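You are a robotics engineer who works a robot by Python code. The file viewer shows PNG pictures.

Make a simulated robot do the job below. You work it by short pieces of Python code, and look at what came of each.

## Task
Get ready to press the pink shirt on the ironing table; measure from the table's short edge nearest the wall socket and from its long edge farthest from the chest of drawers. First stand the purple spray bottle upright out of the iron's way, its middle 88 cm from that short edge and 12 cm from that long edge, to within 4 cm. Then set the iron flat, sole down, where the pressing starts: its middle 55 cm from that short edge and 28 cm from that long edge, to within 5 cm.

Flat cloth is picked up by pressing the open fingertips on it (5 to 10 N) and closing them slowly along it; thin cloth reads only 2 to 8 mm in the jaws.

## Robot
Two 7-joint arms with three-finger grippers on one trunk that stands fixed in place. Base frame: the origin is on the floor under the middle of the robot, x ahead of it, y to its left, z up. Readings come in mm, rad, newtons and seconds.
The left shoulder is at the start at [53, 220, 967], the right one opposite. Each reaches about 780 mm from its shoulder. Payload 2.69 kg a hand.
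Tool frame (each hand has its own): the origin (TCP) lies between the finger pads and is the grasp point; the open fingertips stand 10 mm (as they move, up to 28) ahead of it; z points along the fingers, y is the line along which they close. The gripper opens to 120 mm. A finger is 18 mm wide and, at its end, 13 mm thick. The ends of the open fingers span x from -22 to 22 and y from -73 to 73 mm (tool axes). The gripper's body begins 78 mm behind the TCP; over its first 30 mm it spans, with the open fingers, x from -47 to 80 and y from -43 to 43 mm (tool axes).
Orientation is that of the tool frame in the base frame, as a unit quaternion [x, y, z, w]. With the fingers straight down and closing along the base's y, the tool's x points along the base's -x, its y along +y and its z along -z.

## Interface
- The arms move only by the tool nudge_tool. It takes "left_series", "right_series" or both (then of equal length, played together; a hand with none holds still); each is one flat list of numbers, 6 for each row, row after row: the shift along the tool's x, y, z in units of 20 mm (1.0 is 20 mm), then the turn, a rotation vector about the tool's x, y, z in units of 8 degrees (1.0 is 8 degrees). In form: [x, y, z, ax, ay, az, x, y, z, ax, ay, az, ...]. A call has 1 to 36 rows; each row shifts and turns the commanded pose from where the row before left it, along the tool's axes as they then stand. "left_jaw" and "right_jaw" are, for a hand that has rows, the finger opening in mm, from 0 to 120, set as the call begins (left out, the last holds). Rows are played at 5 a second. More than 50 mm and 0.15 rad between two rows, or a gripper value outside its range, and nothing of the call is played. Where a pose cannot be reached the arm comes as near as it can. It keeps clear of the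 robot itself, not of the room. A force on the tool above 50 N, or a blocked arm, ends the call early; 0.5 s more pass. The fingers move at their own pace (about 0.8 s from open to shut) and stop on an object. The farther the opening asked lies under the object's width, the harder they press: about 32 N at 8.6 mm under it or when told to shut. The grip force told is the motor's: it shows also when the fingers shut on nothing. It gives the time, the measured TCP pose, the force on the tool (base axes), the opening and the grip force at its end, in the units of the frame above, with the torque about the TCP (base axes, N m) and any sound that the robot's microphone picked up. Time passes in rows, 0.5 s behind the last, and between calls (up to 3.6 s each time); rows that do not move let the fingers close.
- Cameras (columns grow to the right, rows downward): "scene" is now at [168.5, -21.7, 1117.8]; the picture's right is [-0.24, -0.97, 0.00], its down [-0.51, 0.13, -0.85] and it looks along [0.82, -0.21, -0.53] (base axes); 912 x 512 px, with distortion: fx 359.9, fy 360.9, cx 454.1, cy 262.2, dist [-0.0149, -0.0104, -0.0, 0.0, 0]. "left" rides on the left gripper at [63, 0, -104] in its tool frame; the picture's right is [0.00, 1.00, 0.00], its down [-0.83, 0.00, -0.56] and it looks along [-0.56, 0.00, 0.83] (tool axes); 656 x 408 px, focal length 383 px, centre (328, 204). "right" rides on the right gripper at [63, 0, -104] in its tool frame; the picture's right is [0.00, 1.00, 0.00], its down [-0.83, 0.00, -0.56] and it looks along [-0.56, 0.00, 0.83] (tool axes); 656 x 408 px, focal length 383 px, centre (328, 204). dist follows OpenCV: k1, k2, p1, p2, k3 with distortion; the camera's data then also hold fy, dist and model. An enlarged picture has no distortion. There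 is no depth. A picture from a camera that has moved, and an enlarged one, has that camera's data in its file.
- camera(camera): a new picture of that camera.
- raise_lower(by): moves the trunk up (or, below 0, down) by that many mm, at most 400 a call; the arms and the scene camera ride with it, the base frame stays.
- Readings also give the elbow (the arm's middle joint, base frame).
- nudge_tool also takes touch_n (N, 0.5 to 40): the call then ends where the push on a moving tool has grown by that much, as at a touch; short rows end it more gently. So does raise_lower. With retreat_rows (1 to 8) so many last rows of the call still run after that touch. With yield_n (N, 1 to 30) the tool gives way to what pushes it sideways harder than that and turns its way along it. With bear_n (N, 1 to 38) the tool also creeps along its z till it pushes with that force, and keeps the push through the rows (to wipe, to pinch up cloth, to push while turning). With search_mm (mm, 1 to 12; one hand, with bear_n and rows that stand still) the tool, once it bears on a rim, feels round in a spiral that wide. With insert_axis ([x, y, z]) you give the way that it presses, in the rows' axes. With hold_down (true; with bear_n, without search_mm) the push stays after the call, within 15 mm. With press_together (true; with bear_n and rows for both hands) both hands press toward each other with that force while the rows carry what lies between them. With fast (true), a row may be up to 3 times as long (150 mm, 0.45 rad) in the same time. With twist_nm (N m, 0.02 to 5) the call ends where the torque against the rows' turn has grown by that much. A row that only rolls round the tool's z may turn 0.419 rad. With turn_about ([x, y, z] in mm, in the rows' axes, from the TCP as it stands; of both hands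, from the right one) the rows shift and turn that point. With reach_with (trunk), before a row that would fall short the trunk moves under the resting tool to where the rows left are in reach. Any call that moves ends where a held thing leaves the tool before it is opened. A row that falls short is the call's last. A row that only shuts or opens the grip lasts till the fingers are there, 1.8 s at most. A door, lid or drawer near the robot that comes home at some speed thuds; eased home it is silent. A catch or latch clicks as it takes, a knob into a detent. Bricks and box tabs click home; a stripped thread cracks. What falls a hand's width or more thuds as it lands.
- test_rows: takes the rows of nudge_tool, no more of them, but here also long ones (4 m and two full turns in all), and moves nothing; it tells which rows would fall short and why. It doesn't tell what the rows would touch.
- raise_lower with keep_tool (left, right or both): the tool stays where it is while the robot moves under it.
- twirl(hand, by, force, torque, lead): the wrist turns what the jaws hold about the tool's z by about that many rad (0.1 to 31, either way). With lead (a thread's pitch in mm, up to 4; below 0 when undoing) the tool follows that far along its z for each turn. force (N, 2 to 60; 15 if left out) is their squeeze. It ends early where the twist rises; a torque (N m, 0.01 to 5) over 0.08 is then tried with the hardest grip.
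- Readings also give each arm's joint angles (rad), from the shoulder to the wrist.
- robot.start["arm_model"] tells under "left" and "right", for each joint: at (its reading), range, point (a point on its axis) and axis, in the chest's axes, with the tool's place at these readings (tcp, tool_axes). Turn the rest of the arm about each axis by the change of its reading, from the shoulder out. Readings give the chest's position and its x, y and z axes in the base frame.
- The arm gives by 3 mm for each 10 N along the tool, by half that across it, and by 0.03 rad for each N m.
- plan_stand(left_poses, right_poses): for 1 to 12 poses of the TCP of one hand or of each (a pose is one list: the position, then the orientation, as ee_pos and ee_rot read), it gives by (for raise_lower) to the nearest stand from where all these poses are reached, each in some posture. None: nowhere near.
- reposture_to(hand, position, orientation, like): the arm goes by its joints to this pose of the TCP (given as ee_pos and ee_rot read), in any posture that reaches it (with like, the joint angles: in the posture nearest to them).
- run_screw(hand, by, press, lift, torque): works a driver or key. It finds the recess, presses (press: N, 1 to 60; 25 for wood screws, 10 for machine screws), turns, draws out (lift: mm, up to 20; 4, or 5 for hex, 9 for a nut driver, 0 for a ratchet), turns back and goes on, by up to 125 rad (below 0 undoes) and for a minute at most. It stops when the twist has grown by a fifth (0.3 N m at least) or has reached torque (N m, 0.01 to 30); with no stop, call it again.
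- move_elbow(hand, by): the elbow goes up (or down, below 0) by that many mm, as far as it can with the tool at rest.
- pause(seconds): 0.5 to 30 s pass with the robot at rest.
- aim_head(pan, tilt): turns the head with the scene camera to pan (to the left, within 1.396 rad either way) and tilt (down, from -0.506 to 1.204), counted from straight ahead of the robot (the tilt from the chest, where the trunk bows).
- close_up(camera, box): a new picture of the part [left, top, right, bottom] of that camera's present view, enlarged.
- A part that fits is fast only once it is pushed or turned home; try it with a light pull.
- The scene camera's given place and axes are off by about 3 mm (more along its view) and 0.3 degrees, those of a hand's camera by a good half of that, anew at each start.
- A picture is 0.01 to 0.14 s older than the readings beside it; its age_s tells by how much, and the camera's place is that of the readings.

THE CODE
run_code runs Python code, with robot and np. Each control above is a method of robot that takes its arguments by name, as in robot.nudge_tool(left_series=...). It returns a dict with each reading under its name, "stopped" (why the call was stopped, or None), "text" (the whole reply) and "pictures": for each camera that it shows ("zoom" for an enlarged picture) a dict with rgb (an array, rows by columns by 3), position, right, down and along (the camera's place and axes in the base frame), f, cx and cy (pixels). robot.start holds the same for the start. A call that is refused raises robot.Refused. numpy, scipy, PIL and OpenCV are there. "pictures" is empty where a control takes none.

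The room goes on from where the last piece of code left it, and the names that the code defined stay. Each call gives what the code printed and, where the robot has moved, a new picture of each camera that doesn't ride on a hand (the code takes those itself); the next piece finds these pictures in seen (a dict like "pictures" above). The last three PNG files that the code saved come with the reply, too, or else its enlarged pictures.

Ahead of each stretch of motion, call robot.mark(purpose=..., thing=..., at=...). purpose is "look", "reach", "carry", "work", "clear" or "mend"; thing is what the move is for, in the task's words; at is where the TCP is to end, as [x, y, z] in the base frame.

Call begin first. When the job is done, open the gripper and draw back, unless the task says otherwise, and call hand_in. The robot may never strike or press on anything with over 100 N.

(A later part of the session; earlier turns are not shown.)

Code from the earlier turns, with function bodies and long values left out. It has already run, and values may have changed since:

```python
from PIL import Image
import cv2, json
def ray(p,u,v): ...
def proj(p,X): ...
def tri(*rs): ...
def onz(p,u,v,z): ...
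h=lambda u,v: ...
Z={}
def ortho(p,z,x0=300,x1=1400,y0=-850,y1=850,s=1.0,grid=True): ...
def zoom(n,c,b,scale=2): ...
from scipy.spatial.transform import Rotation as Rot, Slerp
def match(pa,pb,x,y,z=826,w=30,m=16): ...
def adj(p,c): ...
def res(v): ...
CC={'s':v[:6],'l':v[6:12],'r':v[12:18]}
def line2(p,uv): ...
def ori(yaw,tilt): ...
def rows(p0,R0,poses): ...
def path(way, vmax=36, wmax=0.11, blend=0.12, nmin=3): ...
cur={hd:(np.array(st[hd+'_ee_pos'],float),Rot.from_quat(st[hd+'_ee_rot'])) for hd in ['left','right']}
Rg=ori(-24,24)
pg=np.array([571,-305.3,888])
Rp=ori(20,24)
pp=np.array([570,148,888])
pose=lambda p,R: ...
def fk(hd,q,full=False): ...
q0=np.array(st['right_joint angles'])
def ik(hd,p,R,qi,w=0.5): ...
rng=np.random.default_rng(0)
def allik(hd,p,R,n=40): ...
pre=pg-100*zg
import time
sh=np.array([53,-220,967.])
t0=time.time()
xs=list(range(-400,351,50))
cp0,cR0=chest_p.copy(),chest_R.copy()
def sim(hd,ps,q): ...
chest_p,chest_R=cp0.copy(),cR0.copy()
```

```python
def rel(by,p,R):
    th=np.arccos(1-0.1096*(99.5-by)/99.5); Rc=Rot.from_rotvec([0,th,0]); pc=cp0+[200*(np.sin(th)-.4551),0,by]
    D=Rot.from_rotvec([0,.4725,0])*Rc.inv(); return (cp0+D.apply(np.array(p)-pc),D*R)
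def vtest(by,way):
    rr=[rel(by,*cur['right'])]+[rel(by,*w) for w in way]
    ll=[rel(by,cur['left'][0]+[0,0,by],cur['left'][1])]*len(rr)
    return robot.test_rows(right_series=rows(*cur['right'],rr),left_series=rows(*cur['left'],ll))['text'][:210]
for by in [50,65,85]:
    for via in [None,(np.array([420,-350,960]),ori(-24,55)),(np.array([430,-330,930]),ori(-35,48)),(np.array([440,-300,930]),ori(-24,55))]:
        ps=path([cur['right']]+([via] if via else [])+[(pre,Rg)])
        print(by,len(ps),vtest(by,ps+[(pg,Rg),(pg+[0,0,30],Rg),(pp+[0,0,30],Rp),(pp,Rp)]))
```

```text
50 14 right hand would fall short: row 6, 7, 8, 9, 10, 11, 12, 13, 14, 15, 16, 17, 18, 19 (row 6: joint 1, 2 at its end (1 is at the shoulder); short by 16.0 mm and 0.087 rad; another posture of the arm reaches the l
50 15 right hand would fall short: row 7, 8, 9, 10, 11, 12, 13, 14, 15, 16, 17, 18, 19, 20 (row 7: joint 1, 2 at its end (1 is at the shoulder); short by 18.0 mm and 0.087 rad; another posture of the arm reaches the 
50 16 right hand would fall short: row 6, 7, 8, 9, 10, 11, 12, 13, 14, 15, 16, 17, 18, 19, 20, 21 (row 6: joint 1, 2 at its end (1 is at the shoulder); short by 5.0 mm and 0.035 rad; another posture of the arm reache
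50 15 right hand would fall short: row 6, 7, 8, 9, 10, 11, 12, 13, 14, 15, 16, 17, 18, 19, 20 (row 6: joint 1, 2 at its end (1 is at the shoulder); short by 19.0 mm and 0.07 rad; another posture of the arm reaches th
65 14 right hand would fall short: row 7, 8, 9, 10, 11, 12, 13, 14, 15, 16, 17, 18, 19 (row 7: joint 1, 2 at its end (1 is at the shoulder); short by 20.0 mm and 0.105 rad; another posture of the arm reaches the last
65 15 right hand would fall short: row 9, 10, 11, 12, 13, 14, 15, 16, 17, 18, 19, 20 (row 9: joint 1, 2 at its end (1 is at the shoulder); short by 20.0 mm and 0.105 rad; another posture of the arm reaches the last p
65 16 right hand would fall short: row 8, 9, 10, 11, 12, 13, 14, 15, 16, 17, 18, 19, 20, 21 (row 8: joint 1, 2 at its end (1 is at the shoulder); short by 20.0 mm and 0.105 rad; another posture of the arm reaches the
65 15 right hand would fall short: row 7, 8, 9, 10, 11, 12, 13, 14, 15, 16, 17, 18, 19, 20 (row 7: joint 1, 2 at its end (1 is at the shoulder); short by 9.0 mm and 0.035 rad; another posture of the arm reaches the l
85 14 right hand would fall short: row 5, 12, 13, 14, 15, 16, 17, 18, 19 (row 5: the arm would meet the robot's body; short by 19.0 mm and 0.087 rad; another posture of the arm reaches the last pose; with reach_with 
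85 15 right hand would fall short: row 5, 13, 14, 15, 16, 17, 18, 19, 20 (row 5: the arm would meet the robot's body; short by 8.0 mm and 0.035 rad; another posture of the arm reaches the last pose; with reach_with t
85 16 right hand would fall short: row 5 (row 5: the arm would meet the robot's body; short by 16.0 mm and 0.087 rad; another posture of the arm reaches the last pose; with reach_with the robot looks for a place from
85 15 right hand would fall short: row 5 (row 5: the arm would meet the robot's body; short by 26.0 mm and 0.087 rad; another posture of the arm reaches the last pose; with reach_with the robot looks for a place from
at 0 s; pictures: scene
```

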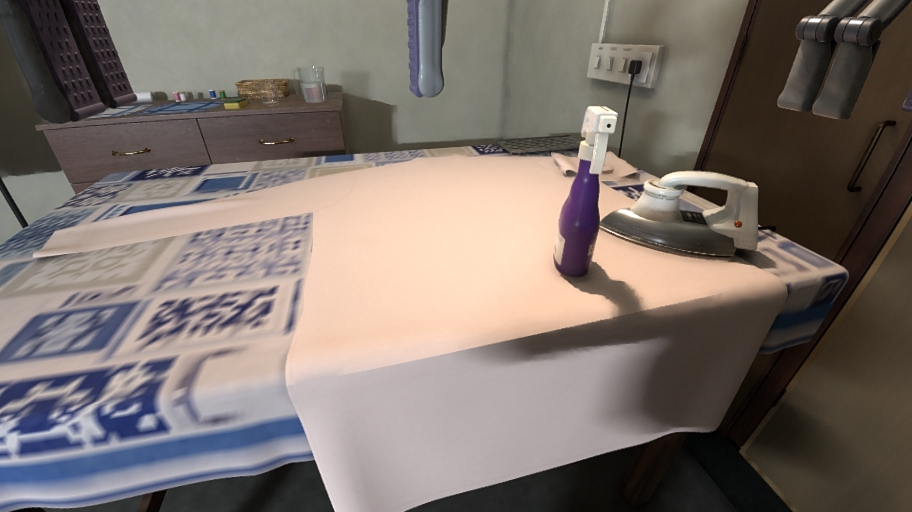

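```python
def box(x,y,z,n=4): return np.array(np.meshgrid(np.linspace(*x,n),np.linspace(*y,n),np.linspace(*z,n))).reshape(3,-1).T
def hand_pts(op):
    a=op/2
    return np.vstack([box((-22,22),(a,a+14),(-35,22)),box((-9,9),(-a-14,-a),(-35,22)),box((-24,24),(30,max(a+16,48)),(-78,-35)),box((-12,12),(-max(a+16,48),-30),(-78,-35)),box((-47,80),(-43,43),(-108,-78),6),box((-50,80),(-48,48),(-150,-108)),box((-55,55),(-55,55),(-260,-150))])
def clr_table(W):
    d=np.stack([np.maximum(435-W[:,0],0),np.maximum(W[:,2]-828,0)],1); return np.linalg.norm(d,axis=1).min()
def sdbox(Lc,lo,hi): return np.linalg.norm(np.maximum(np.maximum(np.array(lo)-Lc,Lc-np.array(hi)),0),axis=1).min()
def clr_bottle(W,c=(571,-305),yaw=-24):
    Lc=Rot.from_euler('z',-yaw,degrees=True).apply(W-[c[0],c[1],0])
    return min(sdbox(Lc,(-43,-28,825),(43,28,915)),sdbox(Lc,(-32,-23,915),(32,23,978)),sdbox(Lc,(-48,-16,978),(25,16,1020)),sdbox(Lc,(-59,-14,1020),(35,14,1052)))
def clr_iron(W):
    Lc=Rot.from_euler('z',-55,degrees=True).apply(W-[598,-519,0]); return sdbox(Lc,(-115,-58,825),(130,58,945))
def clear(ps,op=95):
    H=hand_pts(op); W=np.vstack([p+R.apply(H) for p,R in ps]); return np.round([clr_table(W),clr_bottle(W),clr_iron(W)])
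cands=[]
for i in range(500):
    via=(np.array([rng.uniform(390,470),rng.uniform(-420,-260),rng.uniform(890,1000)]).round(),round(rng.uniform(-45,0)),round(rng.uniform(28,65)))
    ps=path([cur['right'],(via[0],ori(*via[1:])),(pre,Rg)]); c=clear(ps)
    if c[0]>30 and c[1]>22 and c[2]>30: cands.append((np.linalg.norm(via[0]-cur['right'][0])+np.linalg.norm(via[0]-pre)+10*len(ps),via,c,ps))
cands.sort(key=lambda c:c[0]); print(len(cands))
t0=time.time()
for by in [65,85]:
    k=0
    for cst,via,c,ps in cands[::3]:
        t=vtest(by,ps+[(pg,Rg),(pp+[0,0,30],Rp),(pp,Rp)])
        if 'fall short' not in t: print(by,round(cst),via,c,t); k+=1
        if k>5 or time.time()-t0>100: break
print(time.time()-t0)
```

```text
380
65 434 (array([ 464., -283.,  904.]), -32, 61) [ 52.  23. 141.] every row is in reach
100.71261811256409
at 0 s; pictures: scene
```

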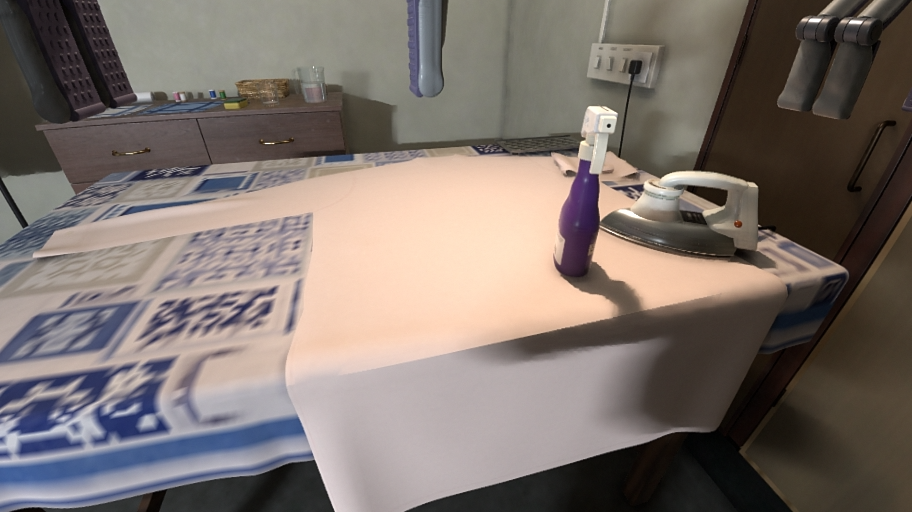

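```python
t0=time.time()
for cst,via,c,ps in cands[::8]:
    t=vtest(85,ps+[(pg,Rg),(pp+[0,0,30],Rp),(pp,Rp)])
    print(round(cst),via,c,t[29:140] if 'short' in t else t)
    if time.time()-t0>80: break
```

```text
by 18.0 mm and 0.07 rad; another posture of the arm re
386 (array([ 423., -362.,  993.]), -16, 50) [ 64.  30. 138.] row 6, 12, 13, 14, 15, 16, 17, 18 (row 6: the arm would meet the robot's body; short by 15.0 mm and 0.087 rad; 
389 (array([ 438., -301.,  942.]), -16, 61) [ 64.  34. 141.] row 4 (row 4: the arm would meet the robot's body; short by 9.0 mm and 0.035 rad; another posture of the arm re
391 (array([ 413., -342.,  996.]), -25, 42) [ 64.  32. 141.] row 5, 10, 11, 13, 14, 15, 16, 17, 18, 19 (row 5: the arm would meet the robot's body; short by 7.0 mm and 0.05
393 (array([ 457., -275.,  948.]), -27, 41) [ 64.  34. 141.] row 5, 11, 12, 13, 14, 15, 16, 17, 18, 19 (row 5: the arm would meet the robot's body; short by 22.0 mm and 0.1
394 (array([ 419., -326.,  951.]), -8, 53) [ 64.  34. 141.] row 5, 12, 13, 14, 15, 16, 17, 18 (row 5: the arm would meet the robot's body; short by 16.0 mm and 0.07 rad; a
395 (array([ 465., -283.,  986.]), -15, 29) [ 64.  34. 141.] row 5, 13, 14, 15, 16, 17, 18, 19 (row 5: the arm would meet the robot's body; short by 7.0 mm and 0.035 rad; a
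398 (array([ 450., -306.,  973.]), -34, 56) [ 64.  25. 141.] row 5 (row 5: the arm would meet the robot's body; short by 19.0 mm and 0.087 rad; another posture of the arm r
400 (array([ 446., -282.,  936.]), -5, 59) [ 64.  34. 141.] row 5 (row 5: the arm would meet the robot's body; short by 33.0 mm and 0.087 rad; another posture of the arm r
400 (array([ 464., -305.,  930.]), -22, 28) [ 64.  31. 139.] row 5, 13, 14, 15, 16, 17, 18, 19 (row 5: the arm would meet the robot's body; short by 7.0 mm and 0.035 rad; a
402 (array([ 436., -384.,  992.]), -8, 58) [ 64.  25. 116.] row 12, 13, 14, 15, 16, 17, 18 (row 12: joint 2, 5 at its end (1 is at the shoulder); short by 7.0 mm and 0.035
403 (array([ 453., -273.,  918.]), -13, 47) [ 62.  34. 141.] row 5 (row 5: the arm would meet the robot's body; short by 32.0 mm and 0.105 rad; another posture of the arm r
405 (array([ 412., -332.,  978.]), -34, 39) [ 64.  34. 141.] row 5, 9, 10, 11, 12, 13, 14, 15, 16, 17, 18, 19, 20 (row 5: the arm would meet the robot's body; short by 7.0 
407 (array([ 445., -307.,  942.]), -36, 44) [ 64.  32. 141.] row 5 (row 5: the arm would meet the robot's body; short by 18.0 mm and 0.087 rad; another posture of the arm r
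409 (array([ 440., -277.,  930.]), -29, 38) [ 64.  34. 141.] row 5, 12, 13, 14, 15, 16, 17, 18, 19 (row 5: the arm would meet the robot's body; short by 19.0 mm and 0.087 r
411 (array([ 430., -309.,  969.]), -40, 56) [ 64.  33. 141.] row 5 (row 5: the arm would meet the robot's body; short by 15.0 mm and 0.087 rad; another posture of the arm r
415 (array([ 415., -283.,  968.]), -35, 60) [ 64.  34. 141.] row 4 (row 4: the arm would meet the robot's body; short by 4.0 mm and 0.017 rad; another posture of the arm re
416 (array([ 400., -283.,  962.]), -28, 43) [ 64.  34. 141.] row 5, 8, 9, 10, 11, 12, 13, 14, 15, 16, 17, 18, 19 (row 5: the arm would meet the robot's body; short by 18.0 
417 (array([ 397., -392.,  973.]), -15, 57) [ 64.  33. 140.] row 12, 13, 14, 15, 16, 17, 18 (row 12: joint 2, 5 at its end (1 is at the shoulder); short by 9.0 mm and 0.035
419 (array([ 415., -314.,  930.]), -30, 52) [ 64.  33. 141.] row 5 (row 5: the arm would meet the robot's body; short by 21.0 mm and 0.087 rad; another posture of the arm r
420 (array([ 392., -355.,  944.]), -6, 53) [ 64.  34. 141.] row 12, 13, 14, 15, 16, 17, 18 (row 12: joint 2, 5 at its end (1 is at the shoulder); short by 11.0 mm and 0.05
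422 (array([ 392., -377.,  985.]), -13, 38) [ 64.  33. 141.] row 6, 14, 15, 16, 17, 18, 19, 20 (row 6: the arm would meet the robot's body; short by 6.0 mm and 0.052 rad; a
425 (array([ 454., -290.,  905.]), -3, 46) [ 52.  34. 140.] row 5 (row 5: the arm would meet the robot's body; short by 20.0 mm and 0.07 rad; another posture of the arm re
427 (array([ 425., -293.,  940.]), -44, 41) [ 64.  33. 141.] row 5, 9, 10, 11, 12, 13, 14, 15, 16, 17, 18, 19, 20 (row 5: the arm would meet the robot's body; short by 17.0
429 (array([ 434., -335.,  908.]), -8, 53) [ 54.  31. 136.] row 11, 12, 13, 14, 15, 16, 17, 18 (row 11: the arm would meet the robot's body; short by 16.0 mm and 0.105 rad
431 (array([ 411., -356.,  945.]), -37, 42) [ 64.  32. 141.] row 5, 13, 14, 15, 16, 17, 18, 19, 20 (row 5: the arm would meet the robot's body; short by 7.0 mm and 0.052 ra
434 (array([ 464., -283.,  904.]), -32, 61) [ 52.  23. 141.] row 4 (row 4: the arm would meet the robot's body; short by 5.0 mm and 0.017 rad; another posture of the arm re
435 (array([ 439., -385.,  936.]), -9, 60) [ 64.  28. 110.] row 11, 12, 13, 14, 15, 16, 17, 18 (row 11: the arm would meet the robot's body; short by 17.0 mm and 0.087 rad
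437 (array([ 400., -333.,  913.]), -9, 54) [ 58.  34. 141.] row 5, 12, 13, 14, 15, 16, 17, 18 (row 5: the arm would meet the robot's body; short by 29.0 mm and 0.105 rad; 
439 (array([ 425., -280.,  898.]), -8, 48) [ 46.  34. 141.] row 4, 12, 13, 14, 15, 16, 17, 18 (row 4: the arm would meet the robot's body; short by 7.0 mm and 0.017 rad; a
441 (array([ 426., -304.,  894.]), -13, 40) [ 46.  34. 141.] row 5, 11, 12, 13, 14, 15, 16, 17, 18 (row 5: the arm would meet the robot's body; short by 25.0 mm and 0.105 r
442 (array([ 391., -300.,  935.]), -1, 37) [ 64.  34. 141.] row 5, 14, 15, 16, 17, 18, 19, 20 (row 5: the arm would meet the robot's body; short by 10.0 mm and 0.052 rad; 
444 (array([ 431., -412.,  972.]), -29, 59) [ 64.  23. 120.] row 9 (row 9: the arm would meet the robot's body; short by 19.0 mm and 0.105 rad; another posture of the arm r
446 (array([ 444., -357.,  912.]), -2, 42) [ 58.  30. 114.] row 13, 14, 15, 16, 17, 18, 19 (row 13: the arm would meet the robot's body; short by 22.0 mm and 0.105 rad; an
447 (array([ 398., -397.,  964.]), -34, 51) [ 64.  32. 141.] row 6, 14, 15, 16, 17, 18, 19, 20 (row 6: the arm would meet the robot's body; short by 14.0 mm and 0.105 rad; 
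449 (array([ 427., -362.,  948.]), -44, 63) [ 64.  26. 138.] row 6 (row 6: the arm would meet the robot's body; short by 19.0 mm and 0.105 rad; another posture of the arm r
453 (array([ 404., -316.,  912.]), -28, 28) [ 62.  34. 141.] row 5, 12, 13, 14, 15, 16, 17, 18, 19, 20 (row 5: the arm would meet the robot's body; short by 16.0 mm and 0.1
455 (array([ 403., -307.,  893.]), -18, 41) [ 45.  34. 141.] row 5, 12, 13, 14, 15, 16, 17, 18 (row 5: the arm would meet the robot's body; short by 26.0 mm and 0.105 rad; 
458 (array([ 426., -363.,  898.]), -6, 51) [ 47.  30. 127.] row 11, 12, 13, 14, 15, 16, 17, 18 (row 11: the arm would meet the robot's body; short by 16.0 mm and 0.07 rad;
461 (array([ 410., -351.,  911.]), -31, 35) [ 60.  31. 141.] row 5, 12, 13, 14, 15, 16, 17, 18, 19, 20 (row 5: the arm would meet the robot's body; short by 9.0 mm and 0.05
463 (array([ 406., -364.,  908.]), -19, 42) [ 56.  32. 141.] row 5, 12, 13, 14, 15, 16, 17, 18, 19 (row 5: the arm would meet the robot's body; short by 7.0 mm and 0.035 ra
469 (array([ 441., -339.,  892.]), -2, 28) [ 46.  31. 124.] row 14, 15, 16, 17, 18, 19, 20 (row 14: joint 5 at its end (1 is at the shoulder); short by 23.0 mm and 0.105 r
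472 (array([ 407., -317.,  902.]), -41, 33) [ 54.  32. 141.] row 5, 12, 13, 14, 15, 16, 17, 18, 19, 20, 21 (row 5: the arm would meet the robot's body; short by 17.0 mm and
477 (array([ 400., -412.,  968.]), -37, 39) [ 64.  31. 140.] row 6, 15, 16, 17, 18, 19, 20, 21, 22 (row 6: the arm would meet the robot's body; short by 10.0 mm and 0.087 r
485 (array([ 421., -419.,  939.]), -33, 65) [ 64.  23. 123.] row 14, 15, 16, 17, 18, 19, 20 (row 14: joint 2, 5 at its end (1 is at the shoulder); short by 20.0 mm and 0.08
494 (array([ 411., -268.,  890.]), -36, 64) [ 41.  34. 141.] row 4 (row 4: the arm would meet the robot's body; short by 7.0 mm and 0.017 rad; another posture of the arm re
517 (array([ 421., -401.,  899.]), -24, 33) [ 50.  23. 124.] row 13, 14, 15, 16, 17, 18, 19, 20, 21 (row 13: the arm would meet the robot's body; short by 17.0 mm and 0.052
at 0 s; pictures: scene
```

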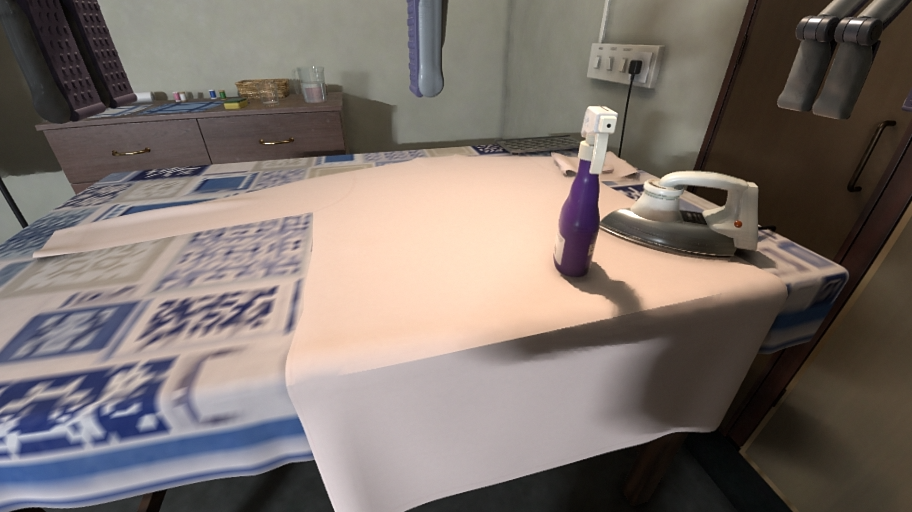

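```python
def upd(r):
    global chest_p,chest_R,last
    last=r; chest_p=np.array(r['chest position']); chest_R=np.array(r['chest axes']).T
    for hd in ['left','right']: cur[hd]=(np.array(r[hd+'_ee_pos'],float),Rot.from_quat(r[hd+'_ee_rot']))
    print(r['text'])
robot.mark(purpose='reach',thing='purple spray bottle',at=[571,-305,888])
r=robot.raise_lower(by=85,keep_tool='right'); upd(r)
```

```text
time_s: 2.1
left_ee_pos: [344.0, 15.7, 1188.2]
left_ee_rot: [0.001, 1.0, -0.001, 0.0]
left_wrist_force: [0.5, 0.2, -0.1]
left_torque: [0.03, 0.02, -0.01]
left_opening: 120.3
left_gripper_force: 0.0
left_joint angles: [2.902, -0.051, 0.876, 0.981, -0.311, -1.82, 0.757]
left_elbow: [154.5, 182.5, 1315.7]
right_ee_pos: [362.0, -394.8, 1084.2]
right_ee_rot: [0.0, 1.0, 0.0, -0.002]
right_wrist_force: [0.1, 0.8, 0.0]
right_torque: [-0.01, 0.02, -0.03]
right_opening: 119.8
right_gripper_force: 0.1
right_joint angles: [2.587, -0.267, -1.271, 1.442, 0.794, -1.642, -1.08]
right_elbow: [216.4, -170.0, 1267.1]
trunk travel left (down, up): [-423.0, 14.0]
chest position: [-5.5, 0.0, 1066.6]
chest axes: [[0.9797, 0.0, -0.2002], [0.0, 1.0, 0.0], [0.2002, 0.0, 0.9797]]
head pan, tilt: [-0.244, 0.559]
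at 2 s; pictures: scene
```

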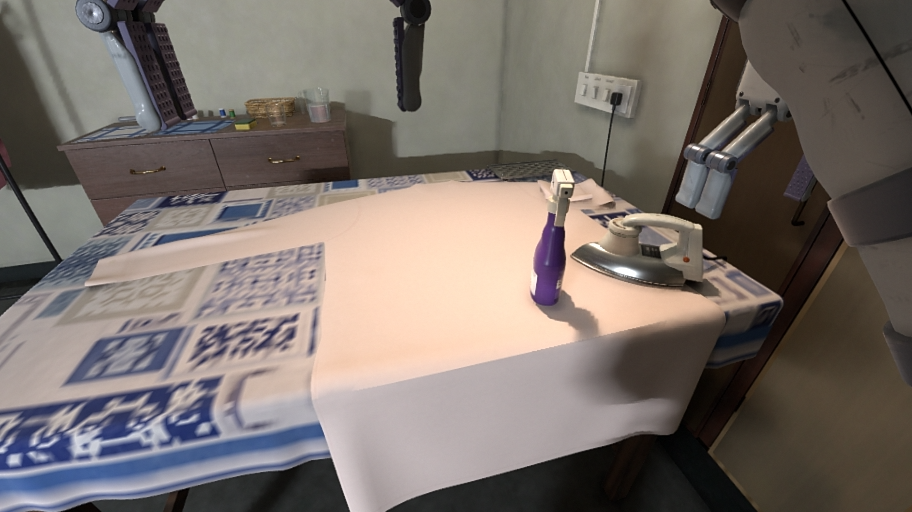

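```python
S1=seen['scene']; print(S1['position'])
zoom('iron2','scene',[560,195,740,300])
t0=time.time(); ok=[]
for cst,via,c,ps in cands:
    if via[2]<46 or via[1]>-10 or cst>425: continue
    ps=path([cur['right'],(via[0],ori(*via[1:])),(pre,Rg)])
    t=robot.test_rows(right_series=rows(*cur['right'],ps+[(pg,Rg),(pp+[0,0,30],ori(25,24)),(pp,ori(25,24))]))['text']
    print(round(cst),via,c,t[29:110] if 'short' in t else t)
    if 'short' not in t: ok.append(via)
    if time.time()-t0>60: break
```

```text
w 5, 6, 7, 8, 9, 10, 11, 12, 13, 14, 15, 16, 17 (row 5: the arm would meet the 
391 (array([ 455., -268.,  983.]), -11, 57) [ 64.  34. 141.] row 6, 7, 8, 9, 10, 11, 12, 13, 14, 15 (row 6: the arm would meet the robot's bod
391 (array([ 427., -329.,  952.]), -21, 49) [ 64.  33. 141.] row 9, 10, 11, 12, 13, 14, 15, 16, 17 (row 9: the arm would meet the robot's body
392 (array([ 465., -304.,  946.]), -11, 64) [ 64.  33. 134.] every row is in reach
392 (array([ 438., -365.,  986.]), -17, 55) [ 64.  23. 129.] row 11, 12, 13, 14, 15, 16, 17 (row 11: joint 2, 5 at its end (1 is at the should
393 (array([ 455., -265.,  981.]), -20, 62) [ 64.  34. 141.] row 6, 7, 8, 9, 10, 11, 12, 13, 14, 15, 16 (row 6: the arm would meet the robot's
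393 (array([ 470., -313.,  957.]), -25, 57) [ 64.  26. 136.] every row is in reach
394 (array([ 428., -291.,  985.]), -21, 61) [ 64.  34. 141.] row 6, 7, 8, 9, 10, 11, 12, 13, 14, 15, 16, 17, 18 (row 6: the arm would meet the
394 (array([ 467., -336.,  953.]), -10, 53) [ 64.  30. 115.] row 11, 12, 13, 14, 15, 16, 17 (row 11: joint 2, 5 at its end (1 is at the should
395 (array([ 436., -369.,  982.]), -18, 60) [ 64.  26. 128.] row 11, 12, 13, 14, 15, 16, 17 (row 11: joint 2, 5 at its end (1 is at the should
396 (array([ 451., -362.,  977.]), -17, 63) [ 64.  23. 121.] every row is in reach
396 (array([ 463., -282.,  929.]), -12, 61) [ 64.  34. 141.] every row is in reach
396 (array([ 423., -289.,  986.]), -30, 54) [ 64.  34. 141.] row 6, 7, 8, 9, 10, 11, 12, 13, 14, 15, 16, 17, 18 (row 6: the arm would meet the
397 (array([ 416., -369., 1000.]), -29, 56) [ 64.  24. 141.] row 9, 10, 11, 12, 13, 14, 15, 16, 17, 18 (row 9: the arm would meet the robot's 
398 (array([ 450., -306.,  973.]), -34, 56) [ 64.  25. 141.] row 8, 9, 10, 11, 12, 13, 14, 15, 16, 17 (row 8: the arm would meet the robot's b
398 (array([ 462., -269.,  932.]), -19, 63) [ 64.  34. 141.] every row is in reach
400 (array([ 426., -327.,  938.]), -18, 54) [ 64.  33. 141.] row 11, 12, 13, 14, 15, 16, 17 (row 11: joint 2, 5 at its end (1 is at the should
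401 (array([ 399., -332.,  976.]), -26, 46) [ 64.  34. 141.] row 6, 7, 8, 9, 10, 11, 12, 13, 14, 15, 16, 17, 18 (row 6: the arm would meet the
401 (array([ 466., -310.,  957.]), -32, 64) [ 64.  24. 141.] every row is in reach
402 (array([ 451., -282.,  929.]), -27, 62) [ 64.  33. 141.] every row is in reach
402 (array([ 418., -305.,  953.]), -22, 58) [ 64.  34. 141.] row 7, 8, 9, 10, 11, 12, 13, 14, 15, 16, 17, 18 (row 7: the arm would meet the ro
402 (array([ 409., -272.,  990.]), -17, 62) [ 64.  34. 141.] row 5, 6, 7, 8, 9, 10, 11, 12, 13, 14, 15, 16, 17 (row 5: the arm would meet the 
402 (array([ 448., -289.,  929.]), -32, 50) [ 64.  33. 141.] row 7, 8, 9, 10, 11, 12, 13, 14, 15, 16 (row 7: the arm would meet the robot's bo
403 (array([ 453., -273.,  918.]), -13, 47) [ 62.  34. 141.] row 11, 12, 13, 14, 15, 16, 17 (row 11: joint 2, 5 at its end (1 is at the should
404 (array([ 434., -356.,  967.]), -25, 60) [ 64.  31. 140.] row 12, 13, 14, 15, 16, 17, 18 (row 12: joint 2, 5 at its end (1 is at the should
406 (array([ 422., -332.,  934.]), -23, 54) [ 64.  33. 141.] row 11, 12, 13, 14, 15, 16, 17, 18 (row 11: joint 2, 5 at its end (1 is at the sh
407 (array([ 433., -289.,  933.]), -24, 60) [ 64.  34. 141.] every row is in reach
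408 (array([ 413., -391.,  984.]), -14, 48) [ 64.  32. 130.] row 11, 12, 13, 14, 15, 16, 17 (row 11: joint 2, 5 at its end (1 is at the should
408 (array([ 448., -364.,  952.]), -17, 60) [ 64.  29. 121.] every row is in reach
408 (array([ 417., -350.,  943.]), -20, 53) [ 64.  33. 141.] row 11, 12, 13, 14, 15, 16, 17 (row 11: joint 2, 5 at its end (1 is at the should
409 (array([ 417., -357.,  962.]), -28, 62) [ 64.  32. 141.] row 12, 13, 14, 15, 16, 17, 18 (row 12: joint 2, 5 at its end (1 is at the should
409 (array([ 469., -331.,  938.]), -13, 62) [ 64.  24. 119.] every row is in reach
411 (array([ 428., -335.,  940.]), -30, 50) [ 64.  32. 141.] row 11, 12, 13, 14, 15, 16, 17, 18 (row 11: joint 2, 5 at its end (1 is at the sh
411 (array([ 430., -309.,  969.]), -40, 56) [ 64.  33. 141.] row 7, 8, 9, 10, 11, 12, 13, 14, 15, 16, 17, 18, 19, 20 (row 7: the arm would mee
413 (array([ 405., -316.,  932.]), -21, 56) [ 64.  34. 141.] row 9, 10, 11, 12, 13, 14, 15, 16, 17 (row 9: the arm would meet the robot's body
414 (array([ 406., -295.,  948.]), -31, 53) [ 64.  34. 141.] row 6, 7, 8, 9, 10, 11, 12, 13, 14, 15, 16 (row 6: the arm would meet the robot's
415 (array([ 415., -283.,  968.]), -35, 60) [ 64.  34. 141.] row 6, 7, 8, 9, 10, 11, 12, 13, 14, 15, 16, 17, 18, 19 (row 6: the arm would meet
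415 (array([ 451., -306.,  927.]), -34, 64) [ 64.  25. 141.] every row is in reach
415 (array([ 448., -277.,  979.]), -39, 62) [ 64.  32. 141.] row 7, 8, 9, 10, 11, 12, 13, 14, 15, 16, 17, 18 (row 7: the arm would meet the ro
416 (array([ 427., -307.,  956.]), -38, 65) [ 64.  33. 141.] row 9, 10, 11, 12, 13, 14, 15, 16, 17, 18 (row 9: the arm would meet the robot's 
417 (array([ 430., -346.,  938.]), -28, 53) [ 64.  31. 141.] row 11, 12, 13, 14, 15, 16, 17, 18 (row 11: joint 2, 5 at its end (1 is at the sh
417 (array([ 400., -338.,  984.]), -41, 62) [ 64.  33. 141.] row 8, 9, 10, 11, 12, 13, 14, 15, 16, 17, 18, 19, 20 (row 8: the arm would meet t
417 (array([ 436., -278.,  966.]), -41, 46) [ 64.  34. 141.] row 6, 7, 8, 9, 10, 11, 12, 13, 14, 15, 16, 17, 18, 19, 20 (row 6: the arm would 
417 (array([ 408., -335.,  956.]), -36, 55) [ 64.  33. 141.] row 7, 8, 9, 10, 11, 12, 13, 14, 15, 16, 17 (row 7: the arm would meet the robot'
417 (array([ 397., -392.,  973.]), -15, 57) [ 64.  33. 140.] row 11, 12, 13, 14, 15, 16, 17 (row 11: joint 2, 5 at its end (1 is at the should
418 (array([ 425., -269.,  964.]), -39, 46) [ 64.  34. 141.] row 6, 7, 8, 9, 10, 11, 12, 13, 14, 15, 16, 17, 18, 19 (row 6: the arm would meet
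418 (array([ 423., -311.,  938.]), -38, 47) [ 64.  33. 141.] row 7, 8, 9, 10, 11, 12, 13, 14, 15, 16, 17 (row 7: the arm would meet the robot'
419 (array([ 441., -332.,  954.]), -40, 47) [ 64.  28. 141.] row 8, 9, 10, 11, 12, 13, 14, 15, 16, 17, 18 (row 8: the arm would meet the robot
419 (array([ 415., -314.,  930.]), -30, 52) [ 64.  33. 141.] row 7, 8, 9, 10, 11, 12, 13, 14, 15, 16 (row 7: the arm would meet the robot's bo
419 (array([ 463., -285.,  900.]), -14, 46) [ 50.  31. 141.] row 11, 12, 13, 14, 15, 16, 17 (row 11: joint 2, 5 at its end (1 is at the should
420 (array([ 407., -393.,  984.]), -30, 58) [ 64.  28. 141.] row 12, 13, 14, 15, 16, 17, 18 (row 12: joint 2, 5 at its end (1 is at the should
420 (array([ 411., -263.,  968.]), -12, 64) [ 64.  34. 141.] row 5, 6, 7, 8, 9, 10, 11, 12, 13, 14, 15, 16 (row 5: the arm would meet the robo
420 (array([ 410., -265.,  939.]), -20, 47) [ 64.  34. 141.] row 5, 6, 7, 8, 9, 10, 11, 12, 13, 14, 15, 16, 17 (row 5: the arm would meet the 
420 (array([ 429., -278.,  938.]), -34, 57) [ 64.  34. 141.] row 6, 7, 8, 9, 10, 11, 12, 13, 14, 15, 16, 17 (row 6: the arm would meet the rob
420 (array([ 403., -352.,  981.]), -43, 48) [ 64.  30. 141.] row 7, 8, 9, 10, 11, 12, 13, 14, 15, 16, 17, 18, 19, 20 (row 7: the arm would mee
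421 (array([ 396., -285.,  999.]), -38, 54) [ 64.  34. 141.] row 5, 6, 7, 8, 9, 10, 11, 12, 13, 14, 15, 16, 17, 18, 19 (row 5: the arm would m
421 (array([ 404., -331.,  926.]), -11, 59) [ 64.  34. 141.] row 11, 12, 13, 14, 15, 16, 17 (row 11: joint 2, 5 at its end (1 is at the should
421 (array([ 398., -322.,  955.]), -32, 65) [ 64.  34. 141.] row 7, 8, 9, 10, 11, 12, 13, 14, 15, 16, 17 (row 7: the arm would meet the robot'
422 (array([ 399., -292.,  963.]), -34, 49) [ 64.  34. 141.] row 6, 7, 8, 9, 10, 11, 12, 13, 14, 15, 16, 17, 18, 19 (row 6: the arm would meet
422 (array([ 434., -307.,  961.]), -44, 63) [ 64.  33. 141.] row 9, 10, 11, 12, 13, 14, 15, 16, 17, 18, 19 (row 9: the arm would meet the robo
424 (array([ 398., -369.,  956.]), -32, 50) [ 64.  32. 141.] row 10, 11, 12, 13, 14, 15, 16, 17, 18 (row 10: the arm would meet the robot's bo
at 2 s; pictures: scene, iron2.png
```

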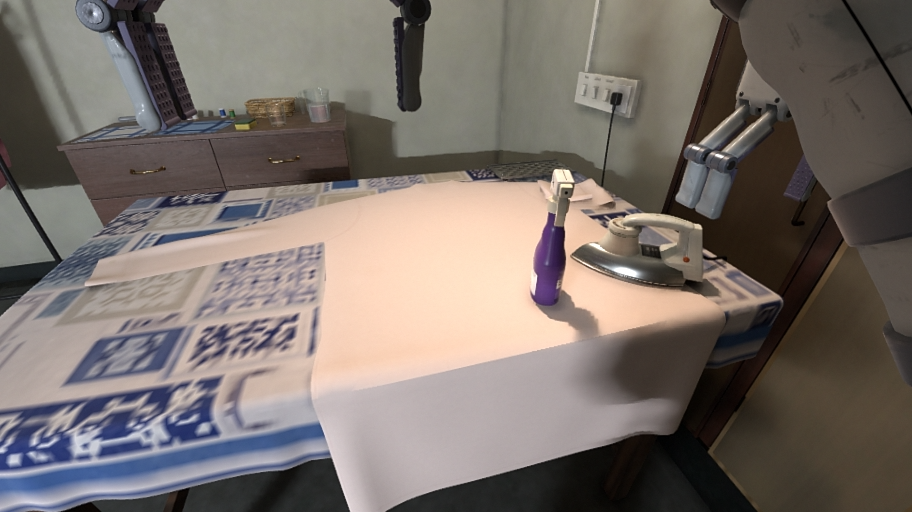

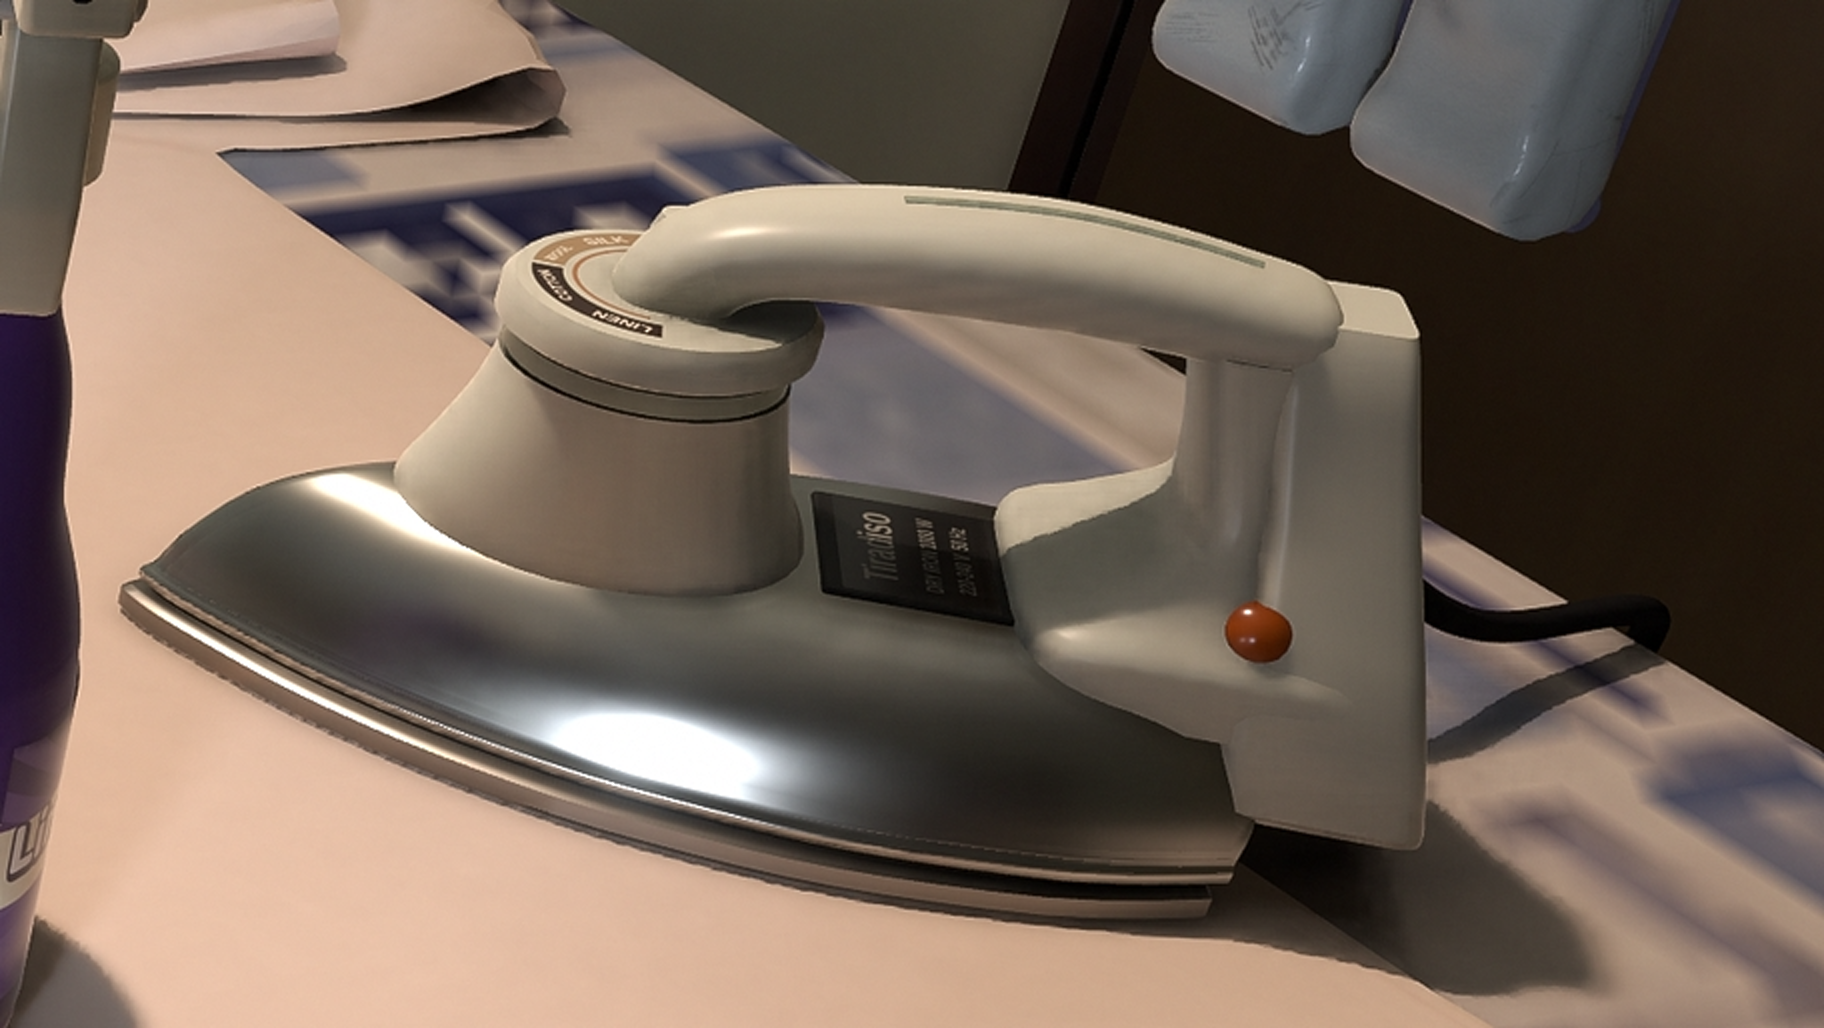

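```python
I1=adj(Z['iron'],CC['s']); I2=adj(Z['iron2'],CC['s']); IR=adj(Z['ironr'],CC['r'])
F={'light':[(I1,(660,294)),(I2,(1258,632)),(IR,(229,139))],
'stripeF':[(I1,(487,92)),(I2,(905,200)),(IR,(309,340))],
'stripeR':[(I1,(664,117)),(I2,(1265,264)),(IR,(182,284))],
'plFF':[(I1,(425,241)),(I2,(812,492)),(IR,(325,249))],
'plNF':[(I1,(441,284)),(I2,(822,593)),(IR,(360,200))],
'plNR':[(I1,(536,297)),(I2,(1014,625)),(IR,(301,172))],
'tip':[(I2,(122,590)),(IR,(547,272))],
'heelN':[(I1,(631,433)),(I2,(1208,914)),(IR,(262,55))],
'backTopN':[(I1,(743,150)),(I2,(1419,338)),(IR,(123,262))],
'backTopF':[(I1,(727,132)),(I2,(1398,292)),(IR,(150,275))],
'backBotN':[(I1,(736,398)),(I2,(1420,848)),(IR,(190,53))]}
for k,o in F.items(): print(k,tri(*[ray(p,*u) for p,u in o]))
```

```text
light (array([ 533.6, -559.4,  879.7]), [0.3, 0.2, 0.5])
stripeF (array([ 601. , -516.7,  941.8]), [0.5, 0.2, 0.7])
stripeR (array([ 566.4, -566.4,  939.2]), [0.1, 0.4, 0.4])
plFF (array([ 615.9, -530.7,  869.1]), [1.4, 0.5, 0.9])
plNF (array([ 582. , -507.4,  867.6]), [0.5, 0.2, 0.6])
plNR (array([ 562. , -534.2,  868.3]), [0.2, 0.1, 0.2])
tip (array([ 672.2, -414. ,  829.9]), [0.0, 0.0])
heelN (array([ 520.7, -559. ,  824.3]), [0.2, 0.4, 0.3])
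backTopN (array([ 556.9, -595.7,  928.1]), [3.2, 3.3, 6.0])
backTopF (array([ 552.2, -578. ,  940.2]), [3.3, 3.2, 6.2])
backBotN (array([ 507.3, -585. ,  844.4]), [0.1, 0.1, 0.0])
at 2 s; pictures: none, as the robot has not moved
```

```python
tip=np.array([672.3,-414.1,0]); e=np.array([np.cos(np.radians(55.2)),np.sin(np.radians(55.2)),0]); f=np.array([e[1],-e[0],0])  # f: away from robot
IP=lambda s,w,z: tip-s*e+w*f+np.array([0,0,z])
def side(p,k=5):
    ss=np.arange(-10,260,1/k); zs=np.arange(975,815,-1/k); Zg,Sg=np.meshgrid(zs,ss,indexing='ij')
    W=tip-Sg[...,None]*e+Zg[...,None]*np.array([0,0,1.]); uv=proj(p,W.reshape(-1,3)).reshape(Zg.shape+(2,)).astype(np.float32)
    im=cv2.remap(p['rgb'],uv[...,0],uv[...,1],cv2.INTER_CUBIC)
    for s in range(0,260,20): cv2.line(im,((s+10)*k,0),((s+10)*k,im.shape[0]),(0,200,0),1); cv2.putText(im,str(s),((s+10)*k+2,12),0,.45,(255,255,0),1)
    for z in range(820,975,20): cv2.line(im,(0,(975-z)*k),(im.shape[1],(975-z)*k),(0,200,0),1); cv2.putText(im,str(z),(2,(975-z)*k-2),0,.45,(255,255,0),1)
    return im
Image.fromarray(side(I1)).save('s1.png'); Image.fromarray(side(IR)).save('s2.png')
for p in [I1,I2,IR]:
    d=IP(140,0,930)-p['position']; print(np.degrees(np.arctan2(-d[2],d@f)))
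```

```text
16.363340073497614
22.63100670895644
39.210517868722555
at 2 s; pictures: s1.png, s2.png
```

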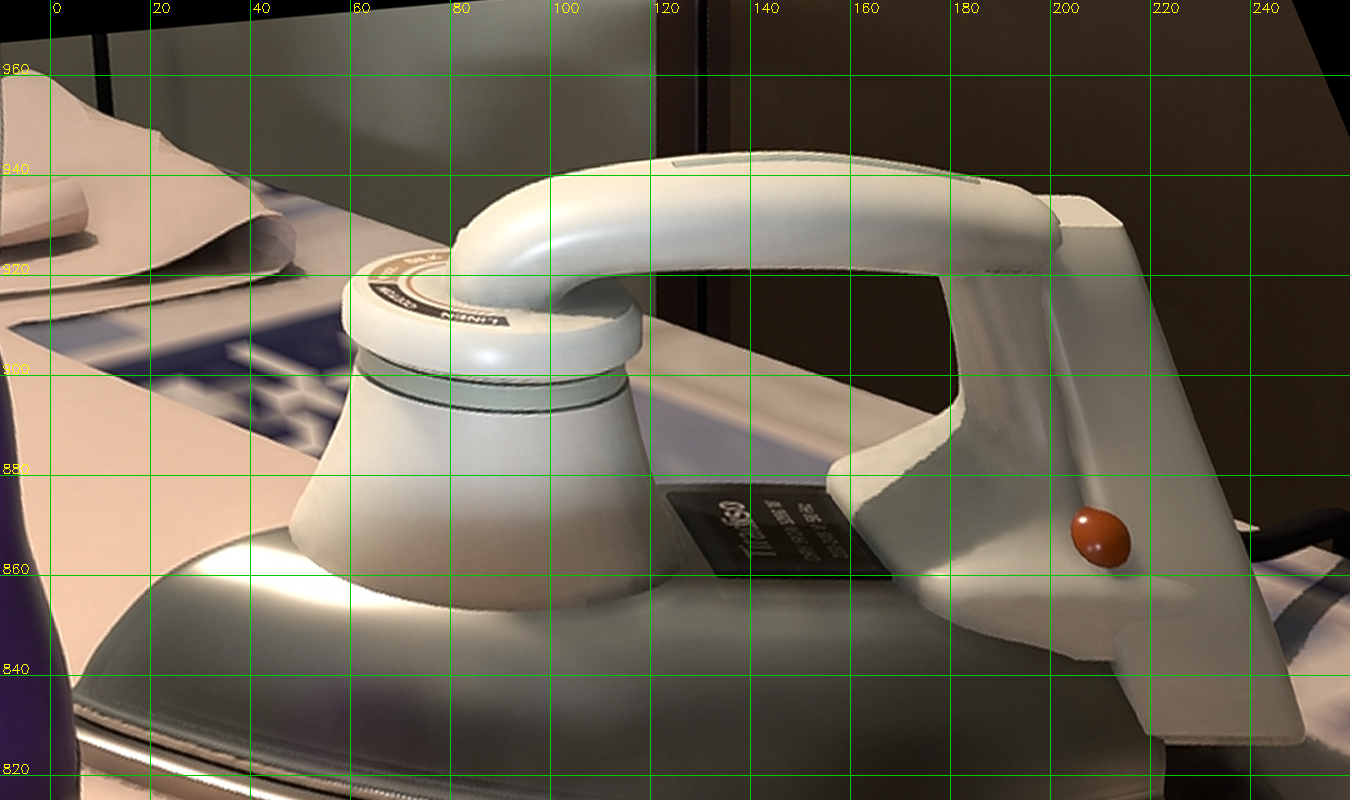

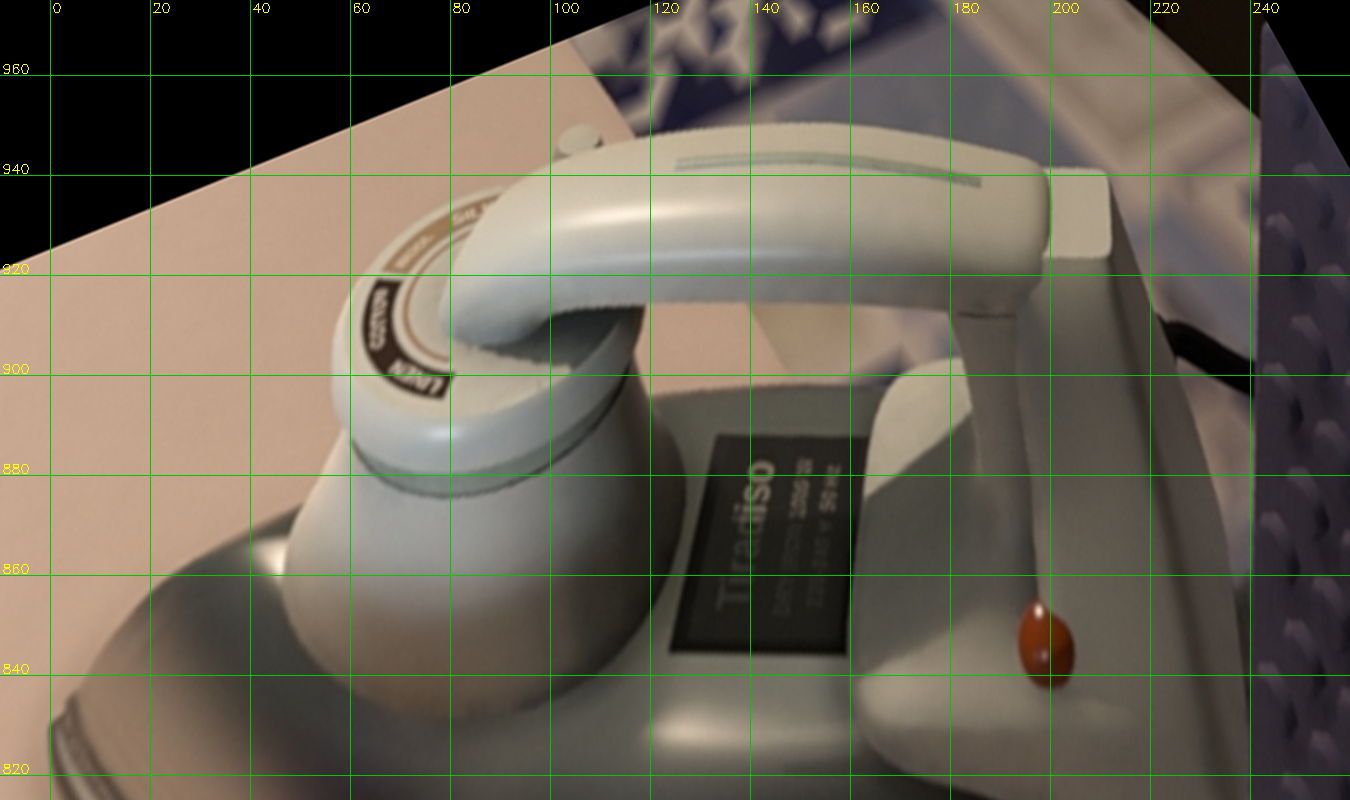

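```python
ROLL=Rot.from_euler('z',90,degrees=True)
Ri=ori(-34.8,36)*ROLL; pi_=IP(135,0,932.5); zi=Ri.apply([0,0,1]); print(pi_,Ri.as_matrix().T)
Rj=ori(-9,36)*ROLL; pj=np.array([726.5,-205,932.5])
Rp=ori(22,24); zp=Rp.apply([0,0,1])
for via in [((455,-290,930),-22,62),((460,-295,935),-18,62),((462,-285,935),-18,58),((450,-300,930),-24,62),((458,-310,940),-18,63),((455,-285,925),-24,58)]:
    ps=path([cur['right'],(np.array(via[0]),ori(*via[1:])),(pre,Rg)])
    p2=path([(pp-100*zp,Rp),(pi_-80*zi,Ri)],vmax=80,wmax=.25)
    seq=ps+[(pg,Rg),(pp+[0,0,30],Rp),(pp,Rp),(pp-100*zp,Rp)]+p2+[(pi_,Ri),(pi_+[0,0,35],Ri),(pj+[0,0,35],Rj),(pj,Rj)]
    print(via,len(seq),clear(ps),robot.test_rows(right_series=rows(*cur['right'],seq))['text'][:260])
```

```text
[ 595.25 -524.96  932.5 ] [[ 0.57  0.82 -0.  ]
 [ 0.48 -0.34  0.81]
 [ 0.66 -0.46 -0.59]]
((455, -290, 930), -22, 62) 35 [ 64.  32. 141.] every row is in reach
((460, -295, 935), -18, 62) 35 [ 64.  32. 141.] every row is in reach
((462, -285, 935), -18, 58) 34 [ 64.  34. 141.] every row is in reach
((450, -300, 930), -24, 62) 35 [ 64.  31. 141.] every row is in reach
((458, -310, 940), -18, 63) 35 [ 64.  31. 140.] every row is in reach
((455, -285, 925), -24, 58) 35 [ 64.  32. 141.] every row is in reach
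at 2 s; pictures: scene
```

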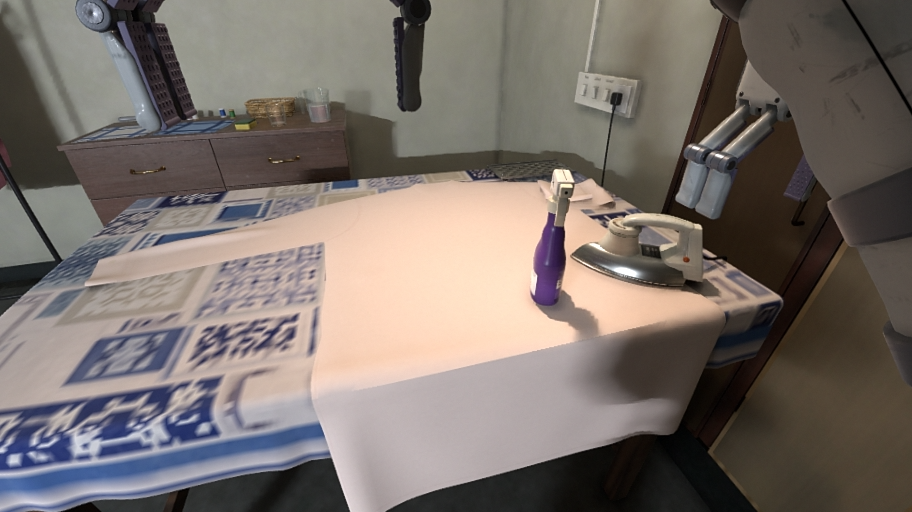

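```python
def go(ps,jaw=None,test=True,start=None,**kw):
    s=rows(*(start or cur['right']),ps)
    if test:
        t=robot.test_rows(right_series=s)['text']
        if 'short' in t: print('NOT MOVED',t); return None
    if jaw is not None: kw['right_jaw']=jaw
    r=robot.nudge_tool(right_series=s,**kw); upd(r)
    print('stopped',r['stopped'],'err',cur['right'][0]-ps[-1][0],np.degrees((cur['right'][1]*ps[-1][1].inv()).as_rotvec())); return r
def shot(c,n=None):
    p=robot.camera(camera=c)['pictures'][c]; im=Image.fromarray(p['rgb']); im.resize((im.width*2,im.height*2),Image.LANCZOS).save((n or c)+'.png'); return p
ps=path([cur['right'],(np.array([457,-290,933]),ori(-20,61)),(pre,Rg)],vmax=30,wmax=.09)
t=robot.test_rows(right_series=rows(*cur['right'],ps+[(pg,Rg),(pp+[0,0,30],Rp),(pp,Rp)]))['text']; print(len(ps),clear(ps),t)
if 'short' not in t:
    robot.mark(purpose='reach',thing='purple spray bottle',at=[571,-305,888])
    go(ps,jaw=95); H1=shot('right')
```

```text
17 [ 64.  33. 141.] every row is in reach
time_s: 6.5
left_ee_pos: [342.8, 14.3, 1190.1]
left_ee_rot: [0.0, 1.0, -0.001, 0.002]
left_wrist_force: [0.1, -0.4, 0.1]
left_torque: [0.0, 0.0, 0.0]
left_opening: 120.3
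left_gripper_force: 0.1
left_joint angles: [2.906, -0.049, 0.878, 0.981, -0.312, -1.82, 0.759]
left_elbow: [152.9, 182.7, 1318.4]
right_ee_pos: [486.6, -266.9, 931.0]
right_ee_rot: [0.174, 0.818, -0.113, 0.536]
right_wrist_force: [0.0, 0.1, 0.0]
right_torque: [0.0, 0.02, -0.01]
right_opening: 94.8
right_gripper_force: 0.0
right_joint angles: [2.655, 0.11, 0.197, 2.251, 0.623, 1.084, -0.326]
right_elbow: [219.4, -246.8, 1269.3]
right joints allow a turn about the tool's z of: [5.061, -1.396]
trunk travel left (down, up): [-423.0, 14.0]
chest position: [-5.9, 0.0, 1066.8]
chest axes: [[0.98, 0.0, -0.1991], [0.0, 1.0, 0.0], [0.1991, 0.0, 0.98]]
head pan, tilt: [-0.244, 0.559]
stopped None err [-0.94  1.24  2.33] [-0.1  -0.45  0.04]
at 7 s; pictures: scene, right.png
```

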